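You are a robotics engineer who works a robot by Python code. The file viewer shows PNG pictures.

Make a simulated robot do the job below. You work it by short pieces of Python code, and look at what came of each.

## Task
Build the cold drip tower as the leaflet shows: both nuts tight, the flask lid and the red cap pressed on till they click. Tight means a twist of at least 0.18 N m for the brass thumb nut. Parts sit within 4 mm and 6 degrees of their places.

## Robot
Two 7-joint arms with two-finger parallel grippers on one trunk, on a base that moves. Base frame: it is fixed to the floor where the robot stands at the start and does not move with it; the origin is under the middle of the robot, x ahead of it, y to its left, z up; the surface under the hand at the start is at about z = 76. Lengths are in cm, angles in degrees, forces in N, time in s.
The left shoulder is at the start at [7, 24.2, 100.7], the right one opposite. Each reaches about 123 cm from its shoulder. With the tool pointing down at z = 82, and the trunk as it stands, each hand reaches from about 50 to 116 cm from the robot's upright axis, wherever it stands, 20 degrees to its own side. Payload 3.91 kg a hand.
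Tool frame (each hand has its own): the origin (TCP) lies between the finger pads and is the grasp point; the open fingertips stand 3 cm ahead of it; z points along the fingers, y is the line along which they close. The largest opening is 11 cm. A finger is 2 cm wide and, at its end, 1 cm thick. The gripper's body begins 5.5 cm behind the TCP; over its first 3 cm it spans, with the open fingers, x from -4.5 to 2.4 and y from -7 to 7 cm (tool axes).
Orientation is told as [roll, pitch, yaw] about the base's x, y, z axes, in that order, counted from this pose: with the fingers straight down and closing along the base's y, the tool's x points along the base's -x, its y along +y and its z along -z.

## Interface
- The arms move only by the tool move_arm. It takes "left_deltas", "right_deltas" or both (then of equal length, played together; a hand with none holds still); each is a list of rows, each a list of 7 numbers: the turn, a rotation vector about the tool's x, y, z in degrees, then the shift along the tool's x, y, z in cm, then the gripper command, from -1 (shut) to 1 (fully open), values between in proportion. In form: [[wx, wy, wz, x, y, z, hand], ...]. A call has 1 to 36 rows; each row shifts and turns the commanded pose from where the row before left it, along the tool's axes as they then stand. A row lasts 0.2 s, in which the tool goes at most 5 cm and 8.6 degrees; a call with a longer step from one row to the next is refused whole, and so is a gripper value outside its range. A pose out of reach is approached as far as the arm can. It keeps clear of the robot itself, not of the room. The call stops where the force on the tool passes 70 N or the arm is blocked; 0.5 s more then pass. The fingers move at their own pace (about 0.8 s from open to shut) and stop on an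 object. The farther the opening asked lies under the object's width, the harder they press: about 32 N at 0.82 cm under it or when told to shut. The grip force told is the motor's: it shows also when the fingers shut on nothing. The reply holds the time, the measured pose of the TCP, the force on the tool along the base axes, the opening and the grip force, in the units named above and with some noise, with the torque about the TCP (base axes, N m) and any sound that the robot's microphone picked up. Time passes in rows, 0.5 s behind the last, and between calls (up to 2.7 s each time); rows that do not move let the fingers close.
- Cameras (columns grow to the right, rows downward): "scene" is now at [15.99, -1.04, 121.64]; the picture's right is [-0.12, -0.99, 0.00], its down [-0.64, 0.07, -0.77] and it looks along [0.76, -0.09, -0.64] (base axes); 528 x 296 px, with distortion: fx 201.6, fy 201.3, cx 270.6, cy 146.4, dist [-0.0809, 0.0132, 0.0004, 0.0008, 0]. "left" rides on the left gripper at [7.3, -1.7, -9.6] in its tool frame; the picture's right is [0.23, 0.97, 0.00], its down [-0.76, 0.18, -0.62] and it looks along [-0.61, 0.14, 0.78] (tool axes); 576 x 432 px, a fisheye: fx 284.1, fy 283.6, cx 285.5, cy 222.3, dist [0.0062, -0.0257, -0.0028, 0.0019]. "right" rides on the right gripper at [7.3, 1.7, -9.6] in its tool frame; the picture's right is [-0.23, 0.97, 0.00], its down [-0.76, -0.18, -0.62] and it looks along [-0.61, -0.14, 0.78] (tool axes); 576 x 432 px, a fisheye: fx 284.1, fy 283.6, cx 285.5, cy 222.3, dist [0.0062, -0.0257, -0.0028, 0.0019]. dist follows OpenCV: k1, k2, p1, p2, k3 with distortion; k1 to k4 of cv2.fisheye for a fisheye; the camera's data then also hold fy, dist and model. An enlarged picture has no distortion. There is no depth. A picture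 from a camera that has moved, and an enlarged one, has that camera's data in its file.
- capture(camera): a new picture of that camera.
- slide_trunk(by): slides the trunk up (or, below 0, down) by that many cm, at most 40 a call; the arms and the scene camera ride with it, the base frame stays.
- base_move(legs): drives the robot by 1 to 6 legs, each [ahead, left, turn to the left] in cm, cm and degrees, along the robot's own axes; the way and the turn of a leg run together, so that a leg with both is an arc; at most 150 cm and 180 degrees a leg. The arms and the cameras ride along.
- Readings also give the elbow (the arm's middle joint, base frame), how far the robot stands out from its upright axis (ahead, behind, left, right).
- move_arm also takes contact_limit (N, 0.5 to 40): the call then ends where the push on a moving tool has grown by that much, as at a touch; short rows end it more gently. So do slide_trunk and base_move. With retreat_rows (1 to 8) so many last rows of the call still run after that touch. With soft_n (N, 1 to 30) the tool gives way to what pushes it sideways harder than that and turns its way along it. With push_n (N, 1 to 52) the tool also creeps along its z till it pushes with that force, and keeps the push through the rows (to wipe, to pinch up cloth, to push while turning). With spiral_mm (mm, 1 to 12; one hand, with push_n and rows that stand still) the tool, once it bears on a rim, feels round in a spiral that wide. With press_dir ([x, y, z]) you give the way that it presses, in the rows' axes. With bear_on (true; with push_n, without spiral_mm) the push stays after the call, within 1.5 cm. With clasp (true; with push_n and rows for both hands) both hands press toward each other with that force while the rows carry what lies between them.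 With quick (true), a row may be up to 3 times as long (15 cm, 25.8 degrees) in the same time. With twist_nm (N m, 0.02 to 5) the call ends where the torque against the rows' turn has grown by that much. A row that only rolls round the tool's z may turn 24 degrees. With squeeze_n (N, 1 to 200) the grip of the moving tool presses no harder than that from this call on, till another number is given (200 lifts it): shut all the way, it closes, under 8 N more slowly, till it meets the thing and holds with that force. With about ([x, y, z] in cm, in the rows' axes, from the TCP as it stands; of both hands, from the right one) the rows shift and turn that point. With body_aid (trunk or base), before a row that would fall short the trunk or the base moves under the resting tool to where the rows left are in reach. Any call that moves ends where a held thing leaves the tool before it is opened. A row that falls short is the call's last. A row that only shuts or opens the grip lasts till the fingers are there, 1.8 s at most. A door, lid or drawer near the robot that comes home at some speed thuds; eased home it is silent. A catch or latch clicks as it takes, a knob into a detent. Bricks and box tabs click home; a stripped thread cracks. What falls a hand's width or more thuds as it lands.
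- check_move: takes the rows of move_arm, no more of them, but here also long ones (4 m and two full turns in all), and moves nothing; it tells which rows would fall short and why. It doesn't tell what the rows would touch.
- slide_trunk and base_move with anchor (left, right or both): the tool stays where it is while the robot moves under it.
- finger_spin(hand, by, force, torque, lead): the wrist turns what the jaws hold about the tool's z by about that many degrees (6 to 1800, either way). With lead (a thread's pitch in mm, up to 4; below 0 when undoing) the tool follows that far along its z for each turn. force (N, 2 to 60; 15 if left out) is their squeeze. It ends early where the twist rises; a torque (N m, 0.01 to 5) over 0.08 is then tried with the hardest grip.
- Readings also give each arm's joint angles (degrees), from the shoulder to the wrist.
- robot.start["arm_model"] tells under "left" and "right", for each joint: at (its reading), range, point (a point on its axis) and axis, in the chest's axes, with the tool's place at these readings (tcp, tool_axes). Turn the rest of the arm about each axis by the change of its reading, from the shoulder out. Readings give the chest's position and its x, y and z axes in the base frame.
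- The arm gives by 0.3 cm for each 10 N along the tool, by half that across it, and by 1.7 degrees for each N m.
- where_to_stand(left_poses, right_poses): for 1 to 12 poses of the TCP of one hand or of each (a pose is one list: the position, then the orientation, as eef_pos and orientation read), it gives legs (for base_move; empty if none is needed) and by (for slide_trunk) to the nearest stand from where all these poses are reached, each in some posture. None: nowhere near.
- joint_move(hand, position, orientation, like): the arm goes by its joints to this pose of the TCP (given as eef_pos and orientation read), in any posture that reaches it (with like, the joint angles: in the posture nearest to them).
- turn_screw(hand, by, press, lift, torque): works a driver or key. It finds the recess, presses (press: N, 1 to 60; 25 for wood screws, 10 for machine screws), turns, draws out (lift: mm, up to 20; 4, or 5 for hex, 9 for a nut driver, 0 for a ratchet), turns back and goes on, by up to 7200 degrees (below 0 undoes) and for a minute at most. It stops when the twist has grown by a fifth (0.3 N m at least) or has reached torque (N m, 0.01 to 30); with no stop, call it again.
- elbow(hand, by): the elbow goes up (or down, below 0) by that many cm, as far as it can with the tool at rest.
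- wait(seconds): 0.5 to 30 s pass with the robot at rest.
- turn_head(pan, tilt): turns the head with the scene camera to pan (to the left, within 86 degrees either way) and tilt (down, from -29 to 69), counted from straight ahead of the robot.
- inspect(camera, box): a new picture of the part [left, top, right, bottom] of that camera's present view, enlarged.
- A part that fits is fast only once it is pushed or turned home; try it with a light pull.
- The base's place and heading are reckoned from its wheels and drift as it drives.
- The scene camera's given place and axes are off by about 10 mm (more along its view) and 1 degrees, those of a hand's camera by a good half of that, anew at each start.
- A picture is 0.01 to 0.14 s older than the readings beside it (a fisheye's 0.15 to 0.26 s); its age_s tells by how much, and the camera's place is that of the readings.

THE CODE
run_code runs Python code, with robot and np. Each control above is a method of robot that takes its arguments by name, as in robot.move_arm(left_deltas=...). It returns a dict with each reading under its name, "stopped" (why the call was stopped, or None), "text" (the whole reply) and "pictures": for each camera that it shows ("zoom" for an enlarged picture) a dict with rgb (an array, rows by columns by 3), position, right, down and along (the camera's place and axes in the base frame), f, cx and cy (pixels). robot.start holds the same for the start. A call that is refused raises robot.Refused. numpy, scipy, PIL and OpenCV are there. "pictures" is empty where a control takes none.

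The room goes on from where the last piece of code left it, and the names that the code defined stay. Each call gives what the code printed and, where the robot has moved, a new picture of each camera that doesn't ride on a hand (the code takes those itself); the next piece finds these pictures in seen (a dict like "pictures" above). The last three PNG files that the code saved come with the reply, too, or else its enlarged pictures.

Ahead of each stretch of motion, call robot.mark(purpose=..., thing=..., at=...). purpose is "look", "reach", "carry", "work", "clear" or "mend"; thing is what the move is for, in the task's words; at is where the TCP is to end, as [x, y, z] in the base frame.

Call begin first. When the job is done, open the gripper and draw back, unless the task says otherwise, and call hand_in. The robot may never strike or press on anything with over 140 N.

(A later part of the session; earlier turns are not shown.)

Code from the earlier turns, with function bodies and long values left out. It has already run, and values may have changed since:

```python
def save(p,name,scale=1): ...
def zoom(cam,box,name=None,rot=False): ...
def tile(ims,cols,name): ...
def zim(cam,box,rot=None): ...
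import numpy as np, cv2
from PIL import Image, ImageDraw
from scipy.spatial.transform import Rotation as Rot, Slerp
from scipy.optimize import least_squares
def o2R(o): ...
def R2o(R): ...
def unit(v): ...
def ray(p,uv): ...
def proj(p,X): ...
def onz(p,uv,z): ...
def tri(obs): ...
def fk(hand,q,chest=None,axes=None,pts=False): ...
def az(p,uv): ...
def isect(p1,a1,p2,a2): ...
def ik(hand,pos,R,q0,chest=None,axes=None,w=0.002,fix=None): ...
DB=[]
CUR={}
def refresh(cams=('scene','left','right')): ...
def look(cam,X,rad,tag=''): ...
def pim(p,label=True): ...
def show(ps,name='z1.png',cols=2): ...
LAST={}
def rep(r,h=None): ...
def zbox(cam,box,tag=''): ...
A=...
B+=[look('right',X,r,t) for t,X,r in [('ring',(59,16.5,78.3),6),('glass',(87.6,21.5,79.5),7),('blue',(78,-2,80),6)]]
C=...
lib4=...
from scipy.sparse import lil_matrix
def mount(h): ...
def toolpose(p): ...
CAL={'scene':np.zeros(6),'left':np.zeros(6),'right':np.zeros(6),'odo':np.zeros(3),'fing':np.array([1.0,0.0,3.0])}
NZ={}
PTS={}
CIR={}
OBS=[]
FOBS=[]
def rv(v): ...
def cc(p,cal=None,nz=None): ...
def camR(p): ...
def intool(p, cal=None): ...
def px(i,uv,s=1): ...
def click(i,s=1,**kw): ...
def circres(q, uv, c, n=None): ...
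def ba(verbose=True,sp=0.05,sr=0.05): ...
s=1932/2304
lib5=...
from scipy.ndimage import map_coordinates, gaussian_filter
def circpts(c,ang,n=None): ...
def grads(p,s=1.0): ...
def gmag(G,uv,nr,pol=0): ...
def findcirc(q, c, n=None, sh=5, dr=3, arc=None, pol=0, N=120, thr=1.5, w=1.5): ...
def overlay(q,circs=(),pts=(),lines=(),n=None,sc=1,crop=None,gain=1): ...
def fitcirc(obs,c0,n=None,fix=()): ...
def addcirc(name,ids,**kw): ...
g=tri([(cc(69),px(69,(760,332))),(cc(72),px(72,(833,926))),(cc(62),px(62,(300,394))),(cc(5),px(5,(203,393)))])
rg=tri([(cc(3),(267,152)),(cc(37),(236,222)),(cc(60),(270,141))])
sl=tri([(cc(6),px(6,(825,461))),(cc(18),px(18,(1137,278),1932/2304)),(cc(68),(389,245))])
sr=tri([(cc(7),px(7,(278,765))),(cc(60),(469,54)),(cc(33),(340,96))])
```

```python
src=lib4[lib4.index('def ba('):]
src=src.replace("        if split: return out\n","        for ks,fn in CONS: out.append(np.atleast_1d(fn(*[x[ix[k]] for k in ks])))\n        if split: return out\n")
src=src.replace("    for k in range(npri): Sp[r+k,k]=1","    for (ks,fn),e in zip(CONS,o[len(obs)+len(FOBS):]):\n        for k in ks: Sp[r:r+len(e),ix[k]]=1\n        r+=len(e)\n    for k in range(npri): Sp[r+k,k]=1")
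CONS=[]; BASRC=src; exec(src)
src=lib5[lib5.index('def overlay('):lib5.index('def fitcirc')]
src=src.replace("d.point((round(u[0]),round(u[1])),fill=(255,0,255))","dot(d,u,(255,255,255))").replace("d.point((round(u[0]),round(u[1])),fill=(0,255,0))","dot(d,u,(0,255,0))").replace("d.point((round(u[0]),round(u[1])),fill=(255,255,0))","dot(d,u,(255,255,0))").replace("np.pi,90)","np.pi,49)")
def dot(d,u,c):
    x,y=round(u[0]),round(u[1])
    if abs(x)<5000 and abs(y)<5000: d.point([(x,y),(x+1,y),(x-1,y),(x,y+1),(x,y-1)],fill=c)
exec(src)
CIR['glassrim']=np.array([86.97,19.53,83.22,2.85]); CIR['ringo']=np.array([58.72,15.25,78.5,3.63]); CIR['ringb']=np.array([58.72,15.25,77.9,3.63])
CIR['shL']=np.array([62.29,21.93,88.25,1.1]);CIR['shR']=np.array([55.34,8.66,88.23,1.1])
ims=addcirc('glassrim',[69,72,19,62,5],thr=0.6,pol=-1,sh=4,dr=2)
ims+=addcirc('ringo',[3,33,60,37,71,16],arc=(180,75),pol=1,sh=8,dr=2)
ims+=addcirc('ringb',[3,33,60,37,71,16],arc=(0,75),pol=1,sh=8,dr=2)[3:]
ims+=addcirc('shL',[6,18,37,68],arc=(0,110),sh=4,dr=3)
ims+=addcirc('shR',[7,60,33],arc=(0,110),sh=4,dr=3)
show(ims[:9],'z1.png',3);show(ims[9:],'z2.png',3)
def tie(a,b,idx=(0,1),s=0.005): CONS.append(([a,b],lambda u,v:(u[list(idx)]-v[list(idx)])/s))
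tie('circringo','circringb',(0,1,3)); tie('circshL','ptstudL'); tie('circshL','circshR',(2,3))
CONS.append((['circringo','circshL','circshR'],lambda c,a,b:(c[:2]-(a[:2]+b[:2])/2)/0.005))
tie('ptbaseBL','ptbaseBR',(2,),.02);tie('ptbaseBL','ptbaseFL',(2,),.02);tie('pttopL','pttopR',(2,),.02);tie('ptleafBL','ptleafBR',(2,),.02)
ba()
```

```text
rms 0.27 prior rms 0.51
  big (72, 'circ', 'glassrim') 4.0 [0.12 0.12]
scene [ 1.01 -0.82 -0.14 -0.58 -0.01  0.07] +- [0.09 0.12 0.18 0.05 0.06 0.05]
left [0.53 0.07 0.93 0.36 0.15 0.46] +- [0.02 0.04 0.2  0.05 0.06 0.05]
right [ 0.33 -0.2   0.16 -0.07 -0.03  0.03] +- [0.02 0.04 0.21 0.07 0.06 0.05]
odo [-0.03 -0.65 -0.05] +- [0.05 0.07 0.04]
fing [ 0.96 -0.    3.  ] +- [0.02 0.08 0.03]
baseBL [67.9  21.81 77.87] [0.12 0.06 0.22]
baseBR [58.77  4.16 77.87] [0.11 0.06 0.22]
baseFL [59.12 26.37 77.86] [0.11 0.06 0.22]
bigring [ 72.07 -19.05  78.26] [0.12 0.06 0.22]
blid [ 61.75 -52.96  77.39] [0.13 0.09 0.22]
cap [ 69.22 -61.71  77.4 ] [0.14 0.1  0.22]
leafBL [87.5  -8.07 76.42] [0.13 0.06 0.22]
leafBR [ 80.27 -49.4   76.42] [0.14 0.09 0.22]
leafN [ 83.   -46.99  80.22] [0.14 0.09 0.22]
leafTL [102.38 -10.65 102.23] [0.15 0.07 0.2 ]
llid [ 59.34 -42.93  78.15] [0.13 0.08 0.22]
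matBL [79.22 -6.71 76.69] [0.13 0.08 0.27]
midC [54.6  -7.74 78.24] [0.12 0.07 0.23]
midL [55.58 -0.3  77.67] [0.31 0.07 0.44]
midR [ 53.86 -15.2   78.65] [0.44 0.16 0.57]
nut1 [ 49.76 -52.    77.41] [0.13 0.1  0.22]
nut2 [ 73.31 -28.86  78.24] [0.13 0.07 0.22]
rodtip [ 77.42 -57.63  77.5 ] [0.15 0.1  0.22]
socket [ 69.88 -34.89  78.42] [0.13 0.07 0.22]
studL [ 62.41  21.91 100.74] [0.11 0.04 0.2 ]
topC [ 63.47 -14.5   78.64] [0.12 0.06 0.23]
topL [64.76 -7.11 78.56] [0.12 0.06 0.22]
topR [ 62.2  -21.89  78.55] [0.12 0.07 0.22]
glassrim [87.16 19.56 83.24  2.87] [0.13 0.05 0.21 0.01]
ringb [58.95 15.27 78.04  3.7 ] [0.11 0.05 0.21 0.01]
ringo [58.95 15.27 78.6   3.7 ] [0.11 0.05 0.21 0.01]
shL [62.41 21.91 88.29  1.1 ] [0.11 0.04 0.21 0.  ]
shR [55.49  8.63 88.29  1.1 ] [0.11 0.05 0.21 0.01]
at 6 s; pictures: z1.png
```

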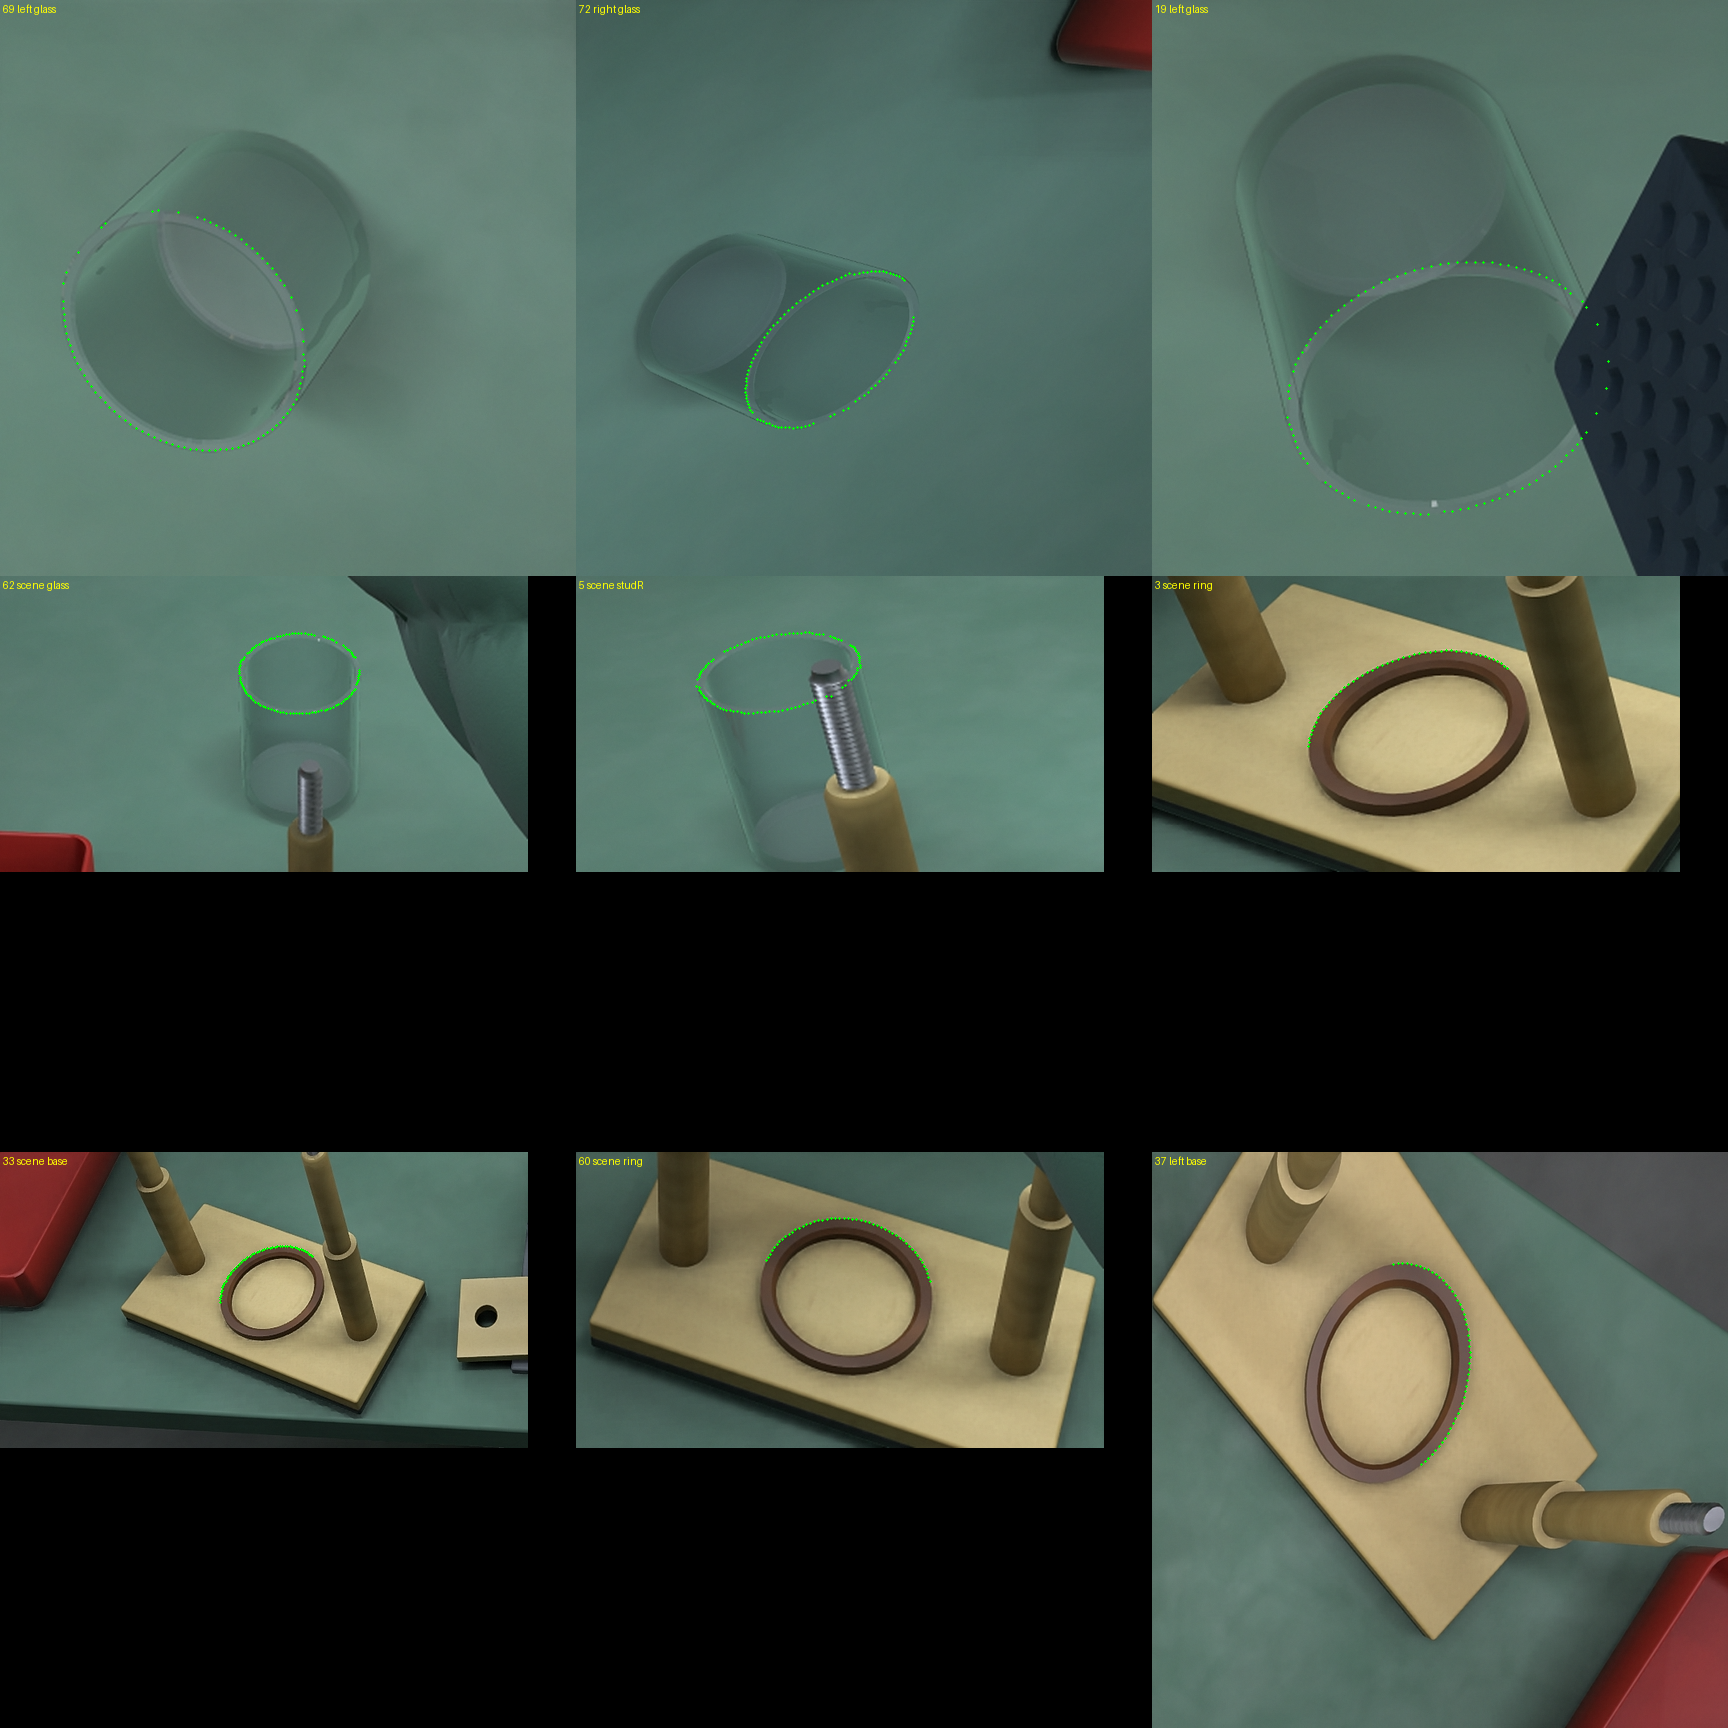

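```python
def chest(): return LAST['chest position'],LAST['chest axes']
q0=np.array(LAST['right_joint angles'])
def segd(a,b,p):
    t=np.clip((p-a)@(b-a)/((b-a)@(b-a)),0,1); return np.linalg.norm(a+t*(b-a)-p)
for pos,yaw,j3 in [((61.75,-53,92),42.5,-30),((61.75,-53,92),42.5,-70),((64,-42,104),30,-50)]:
    q,e,pt=ik('right',np.array(pos),o2R([0,0,yaw]),[40,60,j3,95,70,-90,0],*chest(),fix={2:j3})
    print(pos,q,e)
    for t in np.linspace(0,1,9):
        p,R,pt=fk('right',q0+(q-q0)*t,*chest(),True)
        print('  ',round(t,2),p.round(0),R[:,2],'elb',pt[3].round(0),'wr',pt[5].round(0),'dev',segd(np.array(LAST['right_eef_pos']),np.array(pos),p).round(0),'post',min(segd(pt[i],pt[j],np.array([55.5,8.6,100.7])) for i,j in [(1,3),(3,5)]).round(0))
```

```text
(61.75, -53, 92) [ 21.82  85.39 -30.01  87.33  86.1  -81.69 -42.98] 0.0007405689100145048
   0.0 [ 71. -23. 125.] [ 0.01 -0.   -1.  ] elb [ 59.  21. 123.] wr [ 71. -23. 144.] dev 1.0 post 25.0
   0.12 [ 72. -35. 128.] [ 0.24 -0.25 -0.94] elb [ 61.   9. 116.] wr [ 68. -30. 146.] dev 11.0 post 15.0
   0.25 [ 73. -44. 132.] [ 0.4  -0.47 -0.79] elb [ 59.  -3. 109.] wr [ 66. -35. 147.] dev 21.0 post 14.0
   0.38 [ 76. -48. 134.] [ 0.52 -0.58 -0.62] elb [ 54. -15. 103.] wr [ 66. -37. 146.] dev 26.0 post 23.0
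   0.5 [ 79. -48. 133.] [ 0.62 -0.56 -0.55] elb [ 46. -25. 100.] wr [ 68. -37. 143.] dev 26.0 post 33.0
   0.62 [ 82. -47. 126.] [ 0.64 -0.44 -0.62] elb [ 37. -34. 100.] wr [ 70. -38. 137.] dev 23.0 post 42.0
   0.75 [ 81. -47. 114.] [ 0.53 -0.3  -0.79] elb [ 28. -41. 103.] wr [ 71. -41. 129.] dev 17.0 post 48.0
   0.88 [ 74. -49. 101.] [ 0.29 -0.15 -0.94] elb [ 19. -46. 109.] wr [ 68. -46. 119.] dev 10.0 post 52.0
   1.0 [ 62. -53.  92.] [-0.  0. -1.] elb [ 12. -49. 118.] wr [ 62. -53. 111.] dev 0.0 post 53.0
(61.75, -53, 92) [ 58.5   87.4  -69.97  87.33  89.19 -78.5  -42.84] 0.0005993534846607341
   0.0 [ 71. -23. 125.] [ 0.01 -0.   -1.  ] elb [ 59.  21. 123.] wr [ 71. -23. 144.] dev 1.0 post 25.0
   0.12 [ 72. -34. 137.] [ 0.33 -0.33 -0.88] elb [ 61.   9. 120.] wr [ 65. -28. 154.] dev 17.0 post 20.0
   0.25 [ 73. -39. 149.] [ 0.53 -0.58 -0.62] elb [ 61.  -3. 117.] wr [ 63. -28. 161.] dev 29.0 post 20.0
   0.38 [ 76. -37. 157.] [ 0.66 -0.65 -0.37] elb [ 57. -14. 115.] wr [ 64. -25. 164.] dev 35.0 post 26.0
   0.5 [ 82. -34. 155.] [ 0.77 -0.57 -0.29] elb [ 52. -25. 113.] wr [ 68. -23. 161.] dev 34.0 post 34.0
   0.62 [ 88. -32. 144.] [ 0.78 -0.45 -0.43] elb [ 44. -34. 113.] wr [ 73. -23. 152.] dev 27.0 post 41.0
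   0.75 [ 88. -36. 126.] [ 0.63 -0.34 -0.7 ] elb [ 35. -41. 114.] wr [ 76. -29. 139.] dev 20.0 post 47.0
   0.88 [ 79. -44. 107.] [ 0.33 -0.21 -0.92] elb [ 24. -46. 117.] wr [ 73. -40. 124.] dev 14.0 post 51.0
   1.0 [ 62. -53.  92.] [-0.  0. -1.] elb [ 13. -49. 121.] wr [ 62. -53. 111.] dev 0.0 post 53.0
(64, -42, 104) [ 52.64  85.15 -49.98  98.43  87.53 -93.14 -17.95] 0.00029545397039147794
   0.0 [ 71. -23. 125.] [ 0.01 -0.   -1.  ] elb [ 59.  21. 123.] wr [ 71. -23. 144.] dev 1.0 post 25.0
   0.12 [ 71. -34. 134.] [ 0.32 -0.27 -0.91] elb [ 61.   9. 119.] wr [ 65. -29. 151.] dev 15.0 post 19.0
   0.25 [ 70. -40. 144.] [ 0.52 -0.5  -0.69] elb [ 60.  -3. 116.] wr [ 61. -31. 157.] dev 26.0 post 19.0
   0.38 [ 72. -41. 152.] [ 0.65 -0.6  -0.47] elb [ 57. -14. 113.] wr [ 59. -29. 161.] dev 32.0 post 25.0
   0.5 [ 76. -38. 153.] [ 0.75 -0.56 -0.36] elb [ 51. -24. 111.] wr [ 62. -27. 160.] dev 32.0 post 33.0
   0.62 [ 80. -34. 147.] [ 0.78 -0.44 -0.45] elb [ 44. -33. 111.] wr [ 65. -26. 155.] dev 26.0 post 40.0
   0.75 [ 81. -34. 133.] [ 0.66 -0.32 -0.68] elb [ 35. -41. 112.] wr [ 69. -28. 146.] dev 17.0 post 47.0
   0.88 [ 76. -37. 118.] [ 0.37 -0.19 -0.91] elb [ 25. -46. 115.] wr [ 69. -33. 135.] dev 10.0 post 51.0
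   1.0 [ 64. -42. 104.] [ 0.  0. -1.] elb [ 14. -49. 120.] wr [ 64. -42. 123.] dev 0.0 post 53.0
at 6 s; pictures: none, as the robot has not moved
```

```python
tgt=[61.75,-52.96,93]
q,e,pt=ik('right',np.array(tgt),o2R([0,0,42.5]),[20,70,-20,88,70,-90,-40],*chest(),fix={1:72})
print(q,e,pt[3])
robot.mark(purpose='reach',thing='brown lid',at=tgt)
try:
    r=robot.joint_move(hand='right',position=tgt,orientation=[0,0,42.5],like=[float(v) for v in q]); rep(r); print(r['chest position'],r['stands out'])
    refresh(); show([CUR['left'],CUR['right']],'z3.png')
except robot.Refused as e: print('refused',e)
```

```text
[  5.28  72.04   2.77  87.63  71.69 -97.17 -45.74] 0.0005883126204108266 [ 12.36 -46.64 106.92]
t 12.7 stopped: None
left pos [72.95, 34.87, 127.14] ori [0.1, 0.1, -0.1] F [-0.1, 0.7, 0.0] M [-0.02, 0.02, 0.03] w 11.03 gf 0.1 q [90.3, 30.2, -64.0, 102.2, 95.9, -115.2, 73.4] elb [55.53, 77.69, 125.09]
right pos [61.87, -53.14, 92.77] ori [0.1, -0.1, 42.7] F [-0.1, 0.5, -0.1] M [0.01, -0.01, -0.01] w 11.01 gf 0.0 q [3.6, 72.7, 4.2, 88.6, 72.4, -96.7, -45.3] elb [11.44, -47.13, 107.43]
[1.01, 28.59, 123.02] [78.6, 27.0, 57.3, 88.0]
at 13 s; pictures: scene, z3.png
```

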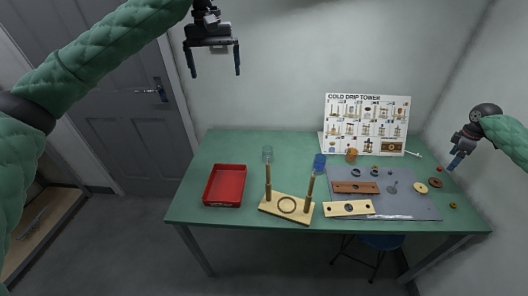

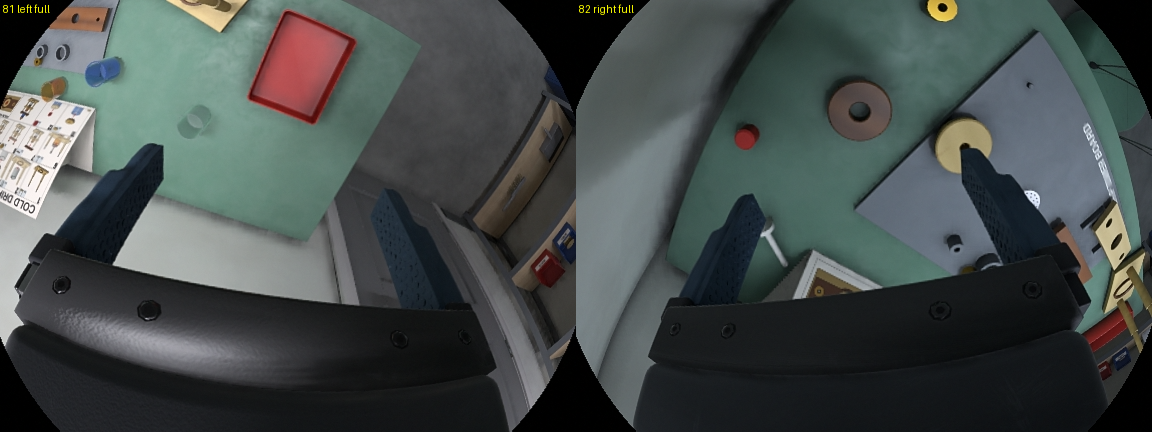

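```python
def lk(cam,X,rad,tag=''):
    # zoom on a true point: undo the calibration
    q=cc(CUR[cam]); p=CUR[cam]
    Xn=camR(p)@(camR(q).T@(np.array(X[:3],float)-q['position']))+p['position']
    return look(cam,Xn,rad,tag)
print(toolpose(CUR['right'])[0],R2o(toolpose(CUR['right'])[1]),toolpose(CUR['left'])[0],R2o(toolpose(CUR['left'])[1]))
A=[lk('scene',X,r,t) for t,X,r in [('ring',CIR['ringo'],7),('studL',PTS['studL'],5),('studR',(55.5,8.6,97),6),('mid',PTS['midC'],7),('top',PTS['topC'],7),('rings',(68,-28,78),9),('lids',(60,-50,77),9),('hand',(61.8,-53,101),13),('blue',(79,-10,80),9),('leaf',PTS['leafN'],9)]]
show(A,'z1.png')
B=[lk('right',X,r,t) for t,X,r in [('blid',PTS['blid'],4),('cap',PTS['cap'],3),('nut1',PTS['nut1'],2.5),('rod',(81,-53,77),6),('socket',PTS['socket'],4),('mid',PTS['midC'],8)]]
show(B,'z2.png',3)
```

```text
[ 61.77 -53.24  92.79] [ 0.06 -0.15 42.6 ] [ 72.97  34.99 126.99] [ 0.1   0.08 -0.07]
at 13 s; pictures: z1.png, z2.png
```

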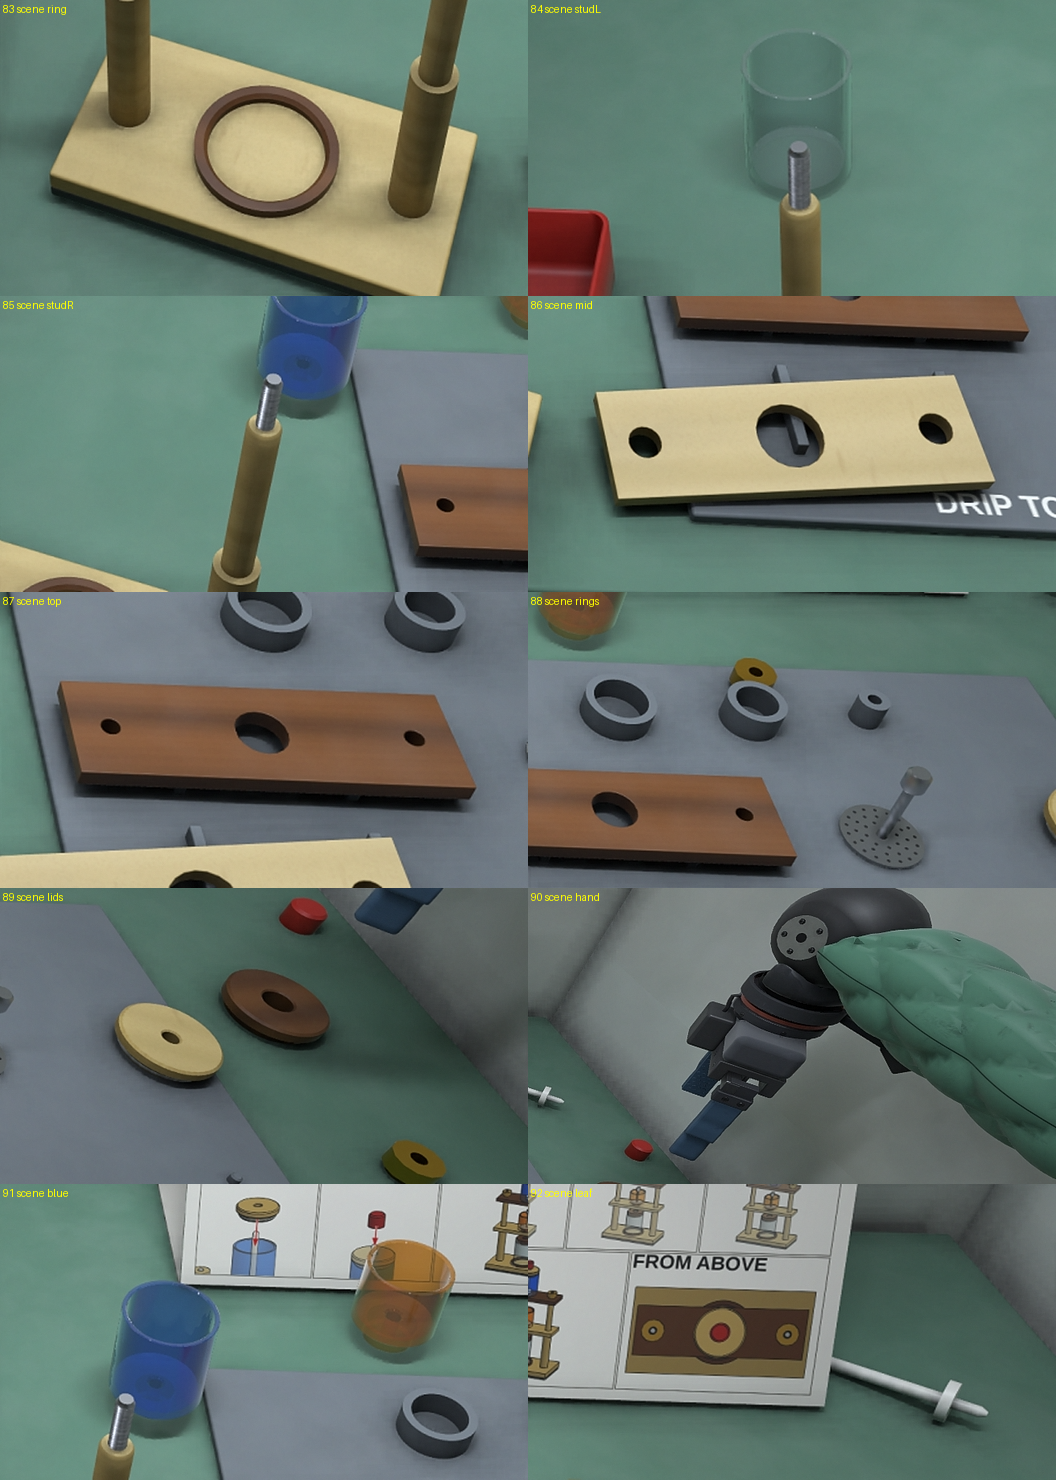

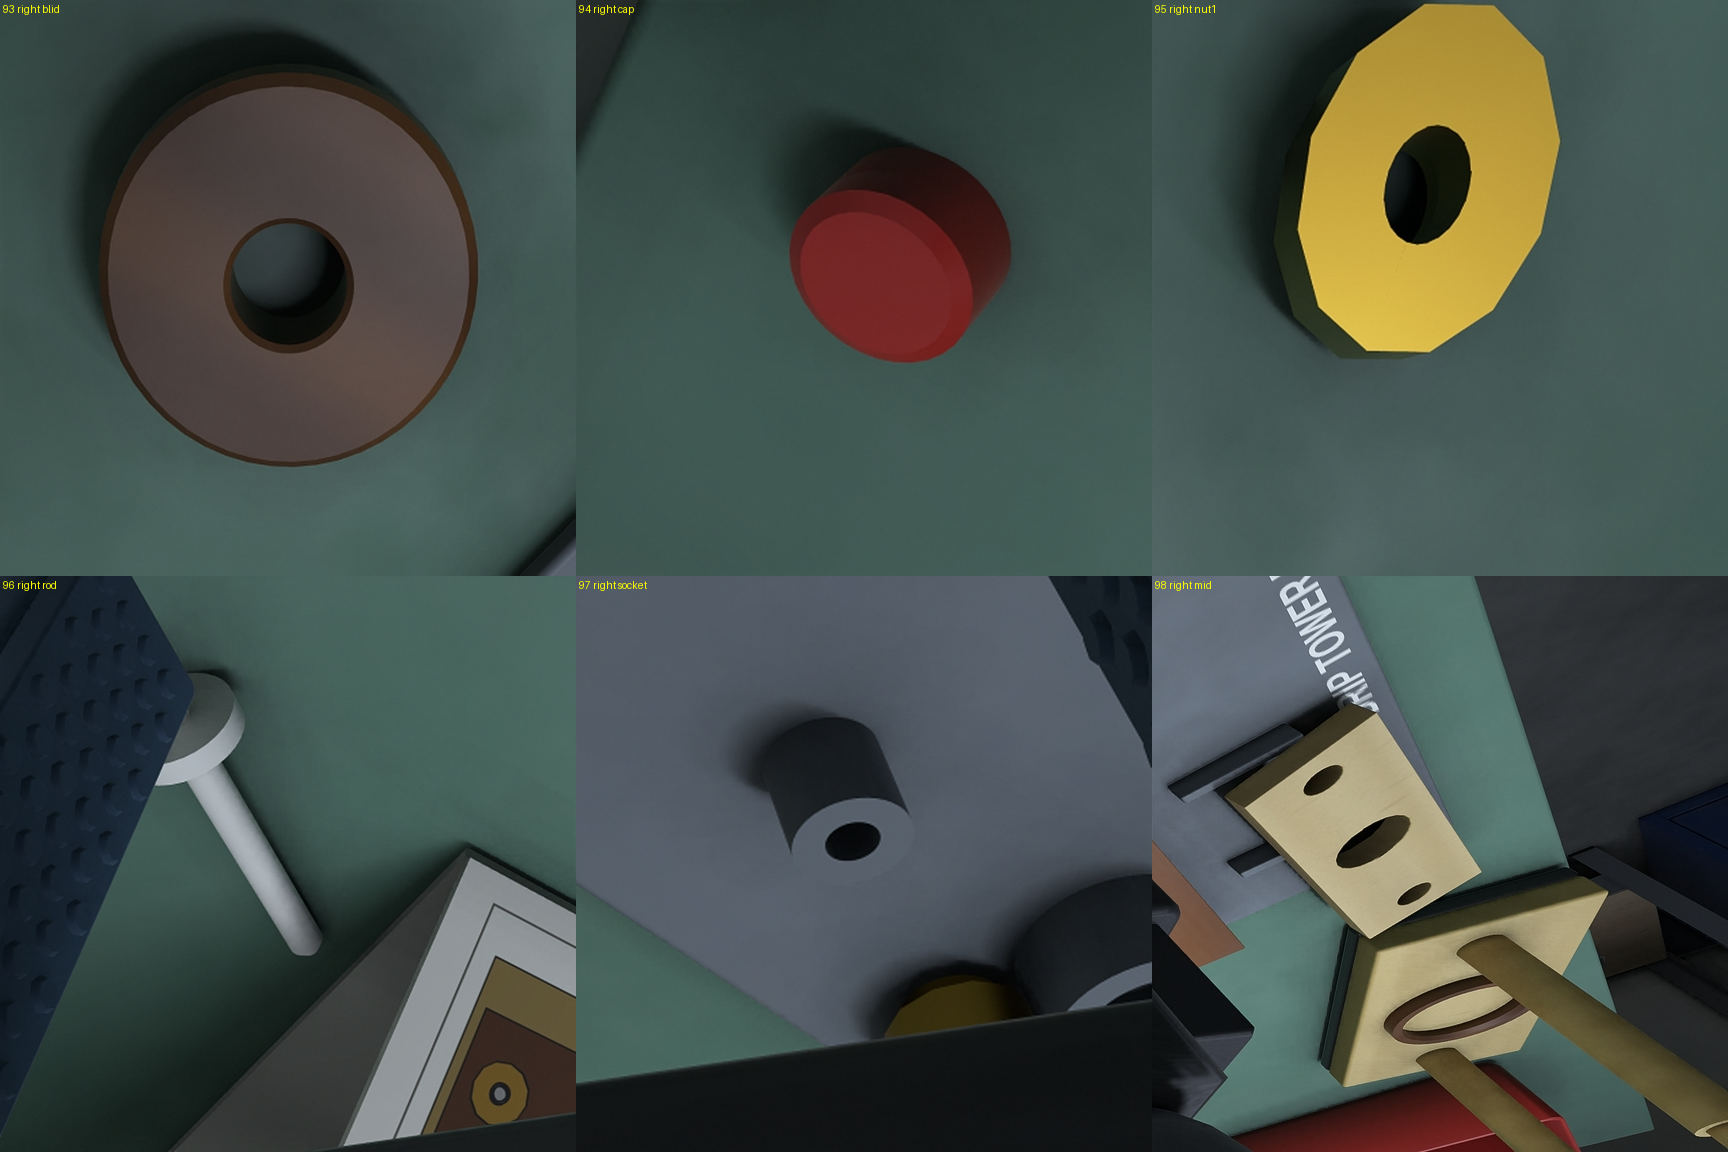

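```python
click(83,baseBR=(477,133),baseFL=(50,174));click(84,studL=(798,147));click(85,studR=(274,380),topL=(445,505),matBL=(352,347))
click(86,midL=(645,442),midC=(790,436),midR=(936,428));click(87,topL=(110,726),topC=(261,732),topR=(414,738))
click(88,bigring=(620,698),nut2=(756,672),socket=(874,699),topC=(614,809),topR=(744,814),filt=(919,774));click(89,llid=(170,1037),blid=(277,1000),nut1=(419,1158))
click(91,studR=(126,1400),bigring=(438,1412));click(92,leafN=(787,1335),leafBR=(825,1406),rodtip=(988,1413))
click(78,filt=(630,601));click(40,filt=(757,747))
click(96,leafBR=(470,857),leafN=(500,1094));click(97,socket=(853,841));click(98,midR=(1323,780),midC=(1373,842),midL=(1414,893),baseBR=(1374,951),baseBL=(1343,1087),baseFR=(1609,891))
click(95,nut1=(1427,186));click(94,cap=(876,282));click(93,blid=(288,287))
tie('circshR','ptstudR');tie('ptstudL','ptstudR',(2,),.01)
OBS[:]=[o for o in OBS if not(o[0]==72 and o[2]=='glassrim')]
ba(False)
addcirc('ringo',[83],arc=(180,75),pol=1);addcirc('ringb',[83],arc=(0,75),pol=1);addcirc('shR',[83],arc=(0,110),sh=3,dr=1);addcirc('glassrim',[84],thr=0.6,pol=-1,sh=3,dr=1)
ba()
for k,v in NZ.items(): print(k,v)
lib6=r'''
def upright(q,X,rad,size=576,up=(0,0,1)):
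    X=np.array(X[:3],float); d=X-q['position']; D=np.linalg.norm(d); d/=D
    rt=unit(np.cross(d,up)); dn=np.cross(d,rt)
    v=dict(position=q['position'],right=rt,down=dn,along=d,f=size/2*D/rad,cx=size/2-.5,cy=size/2-.5,id=q['id'],cam=q['cam'],tag=q['tag'],stop=q['stop'])
    g=np.stack(np.meshgrid(np.arange(size),np.arange(size)),-1).reshape(-1,2)
    m=proj(q,q['position']+ray(v,g)).reshape(size,size,2).astype(np.float32)
    v['rgb']=cv2.remap(q['rgb'],m[...,0],m[...,1],cv2.INTER_CUBIC); return v
'''
exec(lib6)
p,R=toolpose(CUR['right'])
v=upright(cc(90),p+[0,0,9],15,900)
ls=[]
for x in [-6,-4.5,0,2.4,7.3]: ls.append([p+R@[x,0,3],p+R@[x,0,-16]])
for z in [-5.5,-9.6,-13]: ls.append([p+R@[-7,0,z],p+R@[10,0,z]])
overlay(v,lines=ls,gain=1.6).save('z1.png')
```

```text
rms 0.28 prior rms 0.54
scene [ 0.92 -0.69 -0.11 -0.57  0.06  0.14] +- [0.07 0.08 0.15 0.05 0.05 0.04]
left [0.54 0.04 1.11 0.35 0.06 0.52] +- [0.02 0.03 0.14 0.05 0.06 0.05]
right [ 0.36 -0.19  0.36  0.09 -0.17  0.05] +- [0.02 0.03 0.15 0.06 0.05 0.04]
odo [-0.13 -0.74 -0.06] +- [0.04 0.06 0.04]
fing [ 0.95 -0.07  3.  ] +- [0.01 0.06 0.03]
rms 0.27 prior rms 0.54
scene [ 0.92 -0.68 -0.1  -0.57  0.07  0.14] +- [0.07 0.08 0.14 0.05 0.05 0.04]
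left [0.54 0.04 1.1  0.35 0.06 0.53] +- [0.02 0.03 0.14 0.05 0.06 0.05]
right [ 0.36 -0.19  0.35  0.09 -0.17  0.05] +- [0.02 0.03 0.15 0.06 0.05 0.04]
odo [-0.13 -0.75 -0.06] +- [0.04 0.06 0.03]
fing [ 0.95 -0.07  3.  ] +- [0.01 0.06 0.03]
baseBL [67.95 21.76 77.59] [0.09 0.05 0.13]
baseBR [58.79  4.08 77.58] [0.08 0.05 0.13]
baseFL [59.15 26.35 77.58] [0.09 0.05 0.13]
baseFR [49.89  8.67 77.61] [0.1  0.1  0.15]
bigring [ 72.03 -19.16  78.04] [0.08 0.04 0.14]
blid [ 61.61 -53.12  77.17] [0.08 0.05 0.13]
cap [ 69.09 -61.91  77.19] [0.09 0.05 0.14]
filt [ 60.83 -30.49  82.27] [0.08 0.05 0.15]
leafBL [87.48 -8.23 76.16] [0.09 0.05 0.13]
leafBR [ 80.17 -49.6   76.16] [0.08 0.05 0.13]
leafN [ 82.89 -47.16  80.02] [0.08 0.05 0.14]
leafTL [102.38 -10.82 102.02] [0.11 0.05 0.14]
llid [ 59.22 -43.06  77.94] [0.08 0.05 0.14]
matBL [79.15 -6.89 76.54] [0.09 0.05 0.16]
midC [54.53 -7.82 78.01] [0.08 0.06 0.14]
midL [55.31 -0.4  77.67] [0.09 0.06 0.14]
midR [ 53.77 -15.32  78.42] [0.09 0.06 0.14]
nut1 [ 49.58 -52.11  77.23] [0.08 0.05 0.13]
nut2 [ 73.24 -29.    78.  ] [0.08 0.05 0.14]
rodtip [ 77.29 -57.82  77.29] [0.09 0.06 0.14]
socket [ 69.78 -35.01  78.21] [0.08 0.04 0.13]
studL [ 62.44  21.89 100.54] [0.08 0.04 0.13]
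studR [ 55.48   8.58 100.54] [0.08 0.04 0.13]
topC [ 63.42 -14.58  78.4 ] [0.08 0.05 0.14]
topL [64.73 -7.21 78.36] [0.08 0.05 0.13]
topR [ 62.13 -21.99  78.35] [0.08 0.04 0.13]
glassrim [87.22 19.47 83.01  2.88] [0.08 0.04 0.13 0.01]
ringb [58.96 15.23 77.77  3.71] [0.08 0.04 0.13 0.01]
ringo [58.96 15.23 78.33  3.7 ] [0.08 0.04 0.13 0.01]
shL [62.44 21.89 88.05  1.1 ] [0.08 0.04 0.13 0.  ]
shR [55.48  8.58 88.05  1.1 ] [0.08 0.04 0.13 0.01]
('left', 1) [ 0.03  0.    0.05 -0.01  0.02 -0.  ]
('left', 2) [ 0.04  0.03 -0.09 -0.02 -0.01  0.01]
('left', 3) [-0.04 -0.01 -0.02  0.03 -0.01  0.03]
('right', 1) [-0.02  0.04 -0.03  0.    0.03 -0.02]
('right', 2) [ 0.   -0.04  0.03  0.02 -0.05  0.02]
('right', 3) [-0.03 -0.04  0.04 -0.   -0.03 -0.  ]
('scene', 1) [ 0.03 -0.01  0.02 -0.    0.01  0.01]
('scene', 2) [ 0.02 -0.01  0.01  0.02  0.01  0.01]
('scene', 3) [-0.02  0.01 -0.01 -0.01 -0.01 -0.02]
('right', 4) [ 0.    0.03  0.04 -0.03  0.03  0.01]
('scene', 4) [-0.02  0.   -0.01 -0.01 -0.01  0.  ]
at 13 s; pictures: z1.png
```

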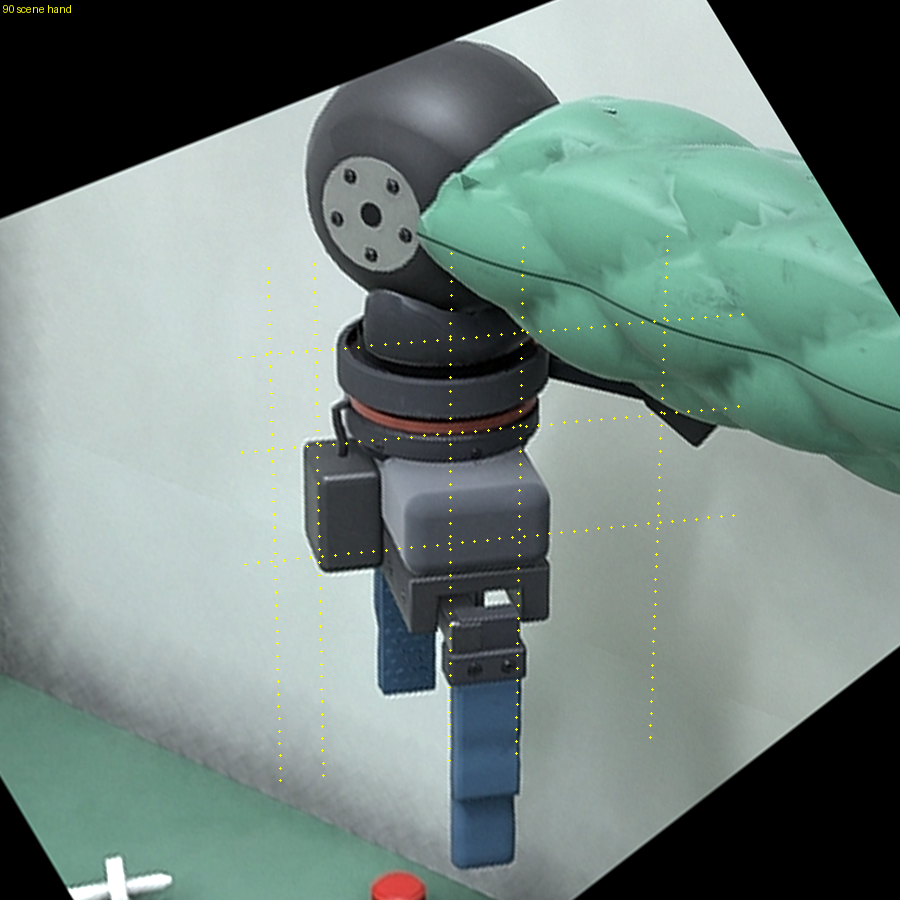

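```python
lib7=r'''
GRIP={'left':1.0,'right':1.0}
def w2g(w): return float(np.clip(w/5.5-1,-1,1))
def pose(h): return toolpose(dict(robot.capture(camera=h)['pictures'][h],cam=h))
def yawR(y): return o2R([0,0,y])
def W(p,R=None,w=None,b=4,v=4.2): return dict(p=np.array(p,float),R=R,g=None if w is None else w2g(w),b=b,v=v)
def plan(h,wps,start=None,wmax=7.5,acc=1.3,n=None):
    p0,Rs=start or pose(h)
    Ps=[p0];RR=[Rs];G=[GRIP[h]]
    for w in wps: Ps.append(w['p']);RR.append(RR[-1] if w['R'] is None else w['R']);G.append(G[-1] if w['g'] is None else w['g'])
    K=len(wps); Ps=np.array(Ps); L=np.linalg.norm(np.diff(Ps,axis=0),axis=1)+1e-6
    u=np.linspace(0,K,400*K+1); X=np.stack([np.interp(u,range(K+1),Ps[:,k]) for k in range(3)],1)
    for k in range(1,K):
        b=wps[k-1]['b']; bi,bo=(b,b) if np.isscalar(b) else b
        if bi<=0: continue
        a=min(bi/L[k-1],1.0 if k==1 else .5); c=min(bo/L[k],1.0 if k==K-1 else .5)
        A=Ps[k]+(Ps[k-1]-Ps[k])*a; C=Ps[k]+(Ps[k+1]-Ps[k])*c; m=(u>=k-a)&(u<=k+c)
        t=np.interp(u[m],[k-a,k,k+c],[0,.5,1])[:,None]; X[m]=(1-t)**2*A+2*t*(1-t)*Ps[k]+t*t*C
    sl=Slerp(range(K+1),Rot.from_matrix(RR)); Q=sl(u)
    ds=np.linalg.norm(np.diff(X,axis=0),axis=1); da=np.degrees((Q[1:]*Q[:-1].inv()).magnitude())
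    de=np.maximum(ds,da*4.2/wmax)+1e-9
    v=np.array([wps[min(int(x),K-1)]['v'] for x in u],float); v[0]=min(v[0],.4); v[-1]=min(v[-1],.25)
    for i in range(1,len(v)): v[i]=min(v[i],np.sqrt(v[i-1]**2+2*acc*de[i-1]))
    for i in range(len(v)-2,-1,-1): v[i]=min(v[i],np.sqrt(v[i+1]**2+2*acc*0.7*de[i]))
    T=np.r_[0,np.cumsum(de/((v[1:]+v[:-1])/2))]; N=max(int(np.ceil(T[-1])),n or 1)
    us=np.clip(np.interp(np.linspace(0,T[-1],N+1),T,u),0,K)
    Xs=np.stack([np.interp(us,u,X[:,k]) for k in range(3)],1); Rm=sl(us).as_matrix(); gs=np.interp(us,range(K+1),G)
    rows=[[*map(float,np.degrees(Rot.from_matrix(Rm[i].T@Rm[i+1]).as_rotvec())),*map(float,Rm[i].T@(Xs[i+1]-Xs[i])),float(gs[i+1])] for i in range(N)]
    return rows,Xs,Rm
def run(h,rows,**kw):
    r=robot.move_arm(**{h+'_deltas':rows},**kw); GRIP[h]=rows[-1][6]; rep(r,h); return r
def go(h,wps,check=True,tail=(),**kw):
    rows,Xs,Rm=plan(h,wps); rows=rows+list(tail)
    if len(rows)>36: raise Exception('too many rows %d'%len(rows))
    if check:
        c=robot.check_move(**{h+'_deltas':rows})
        if 'fall short' in c['text'] and 'no row' not in c['text']: raise Exception(c['text'])
    r=run(h,rows,**kw); p,R=pose(h)
    print(len(rows),'rows; at',p,R2o(R),'err',p-Xs[-1],np.degrees(Rot.from_matrix(R@Rm[-1].T).as_rotvec())); return r
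def grip(h,w,n=1,**kw): return run(h,[[0,0,0,0,0,0,w2g(w)]]*n,**kw)
def mark(p,t,at): robot.mark(purpose=p,thing=t,at=[round(float(v),1) for v in at])
'''
exec(lib7)
g=CIR['glassrim']
wps=[W([g[0],g[1],95],yawR(-60),8.6,b=(10,6)),W([g[0],g[1],83.6],v=2.5)]
rows,Xs,Rm=plan('left',wps); print(len(rows)); print(Xs[::2])
print(robot.check_move(left_deltas=rows)['text'])
```

```text
17
[[ 72.97  34.99 126.99]
 [ 74.18  33.67 124.28]
 [ 77.    30.6  117.95]
 [ 80.05  27.28 111.1 ]
 [ 83.1   23.97 104.26]
 [ 85.7   21.13  97.64]
 [ 86.86  19.87  92.96]
 [ 87.22  19.47  88.13]
 [ 87.22  19.47  84.28]]
every row is in reach
at 13 s; pictures: scene
```

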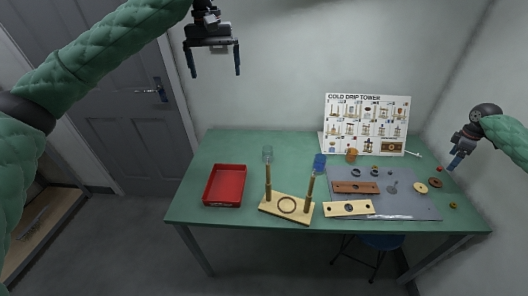

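```python
mark('reach','clear glass',wps[-1]['p'])
go('left',wps)
refresh()
A=[CUR['left'],lk('left',CIR['glassrim'],3.6,'glass'),lk('left',PTS['leafBL'],10,'leaf'),lk('left',PTS['bigring'],10,'mat'),lk('scene',CIR['glassrim'],6,'glass')]
show(A,'z1.png',3)
```

```text
t 17.1 stopped: None
left pos [87.05, 19.54, 84.04] ori [0.1, 0.0, -59.8] F [0.5, 0.8, 0.7] M [0.0, -0.03, 0.0] w 8.61 gf 0.1 q [78.2, 13.0, -92.9, 73.5, 79.9, -81.1, 1.8] elb [59.56, 61.45, 111.95]
  * left joints allow a turn about the tool's z of [170.0, -170.0]
17 rows; at [87.19 19.43 83.91] [  0.17  -0.02 -60.  ] err [-0.04 -0.05  0.31] [ 0.06 -0.16 -0.  ]
at 17 s; pictures: scene, z1.png
```

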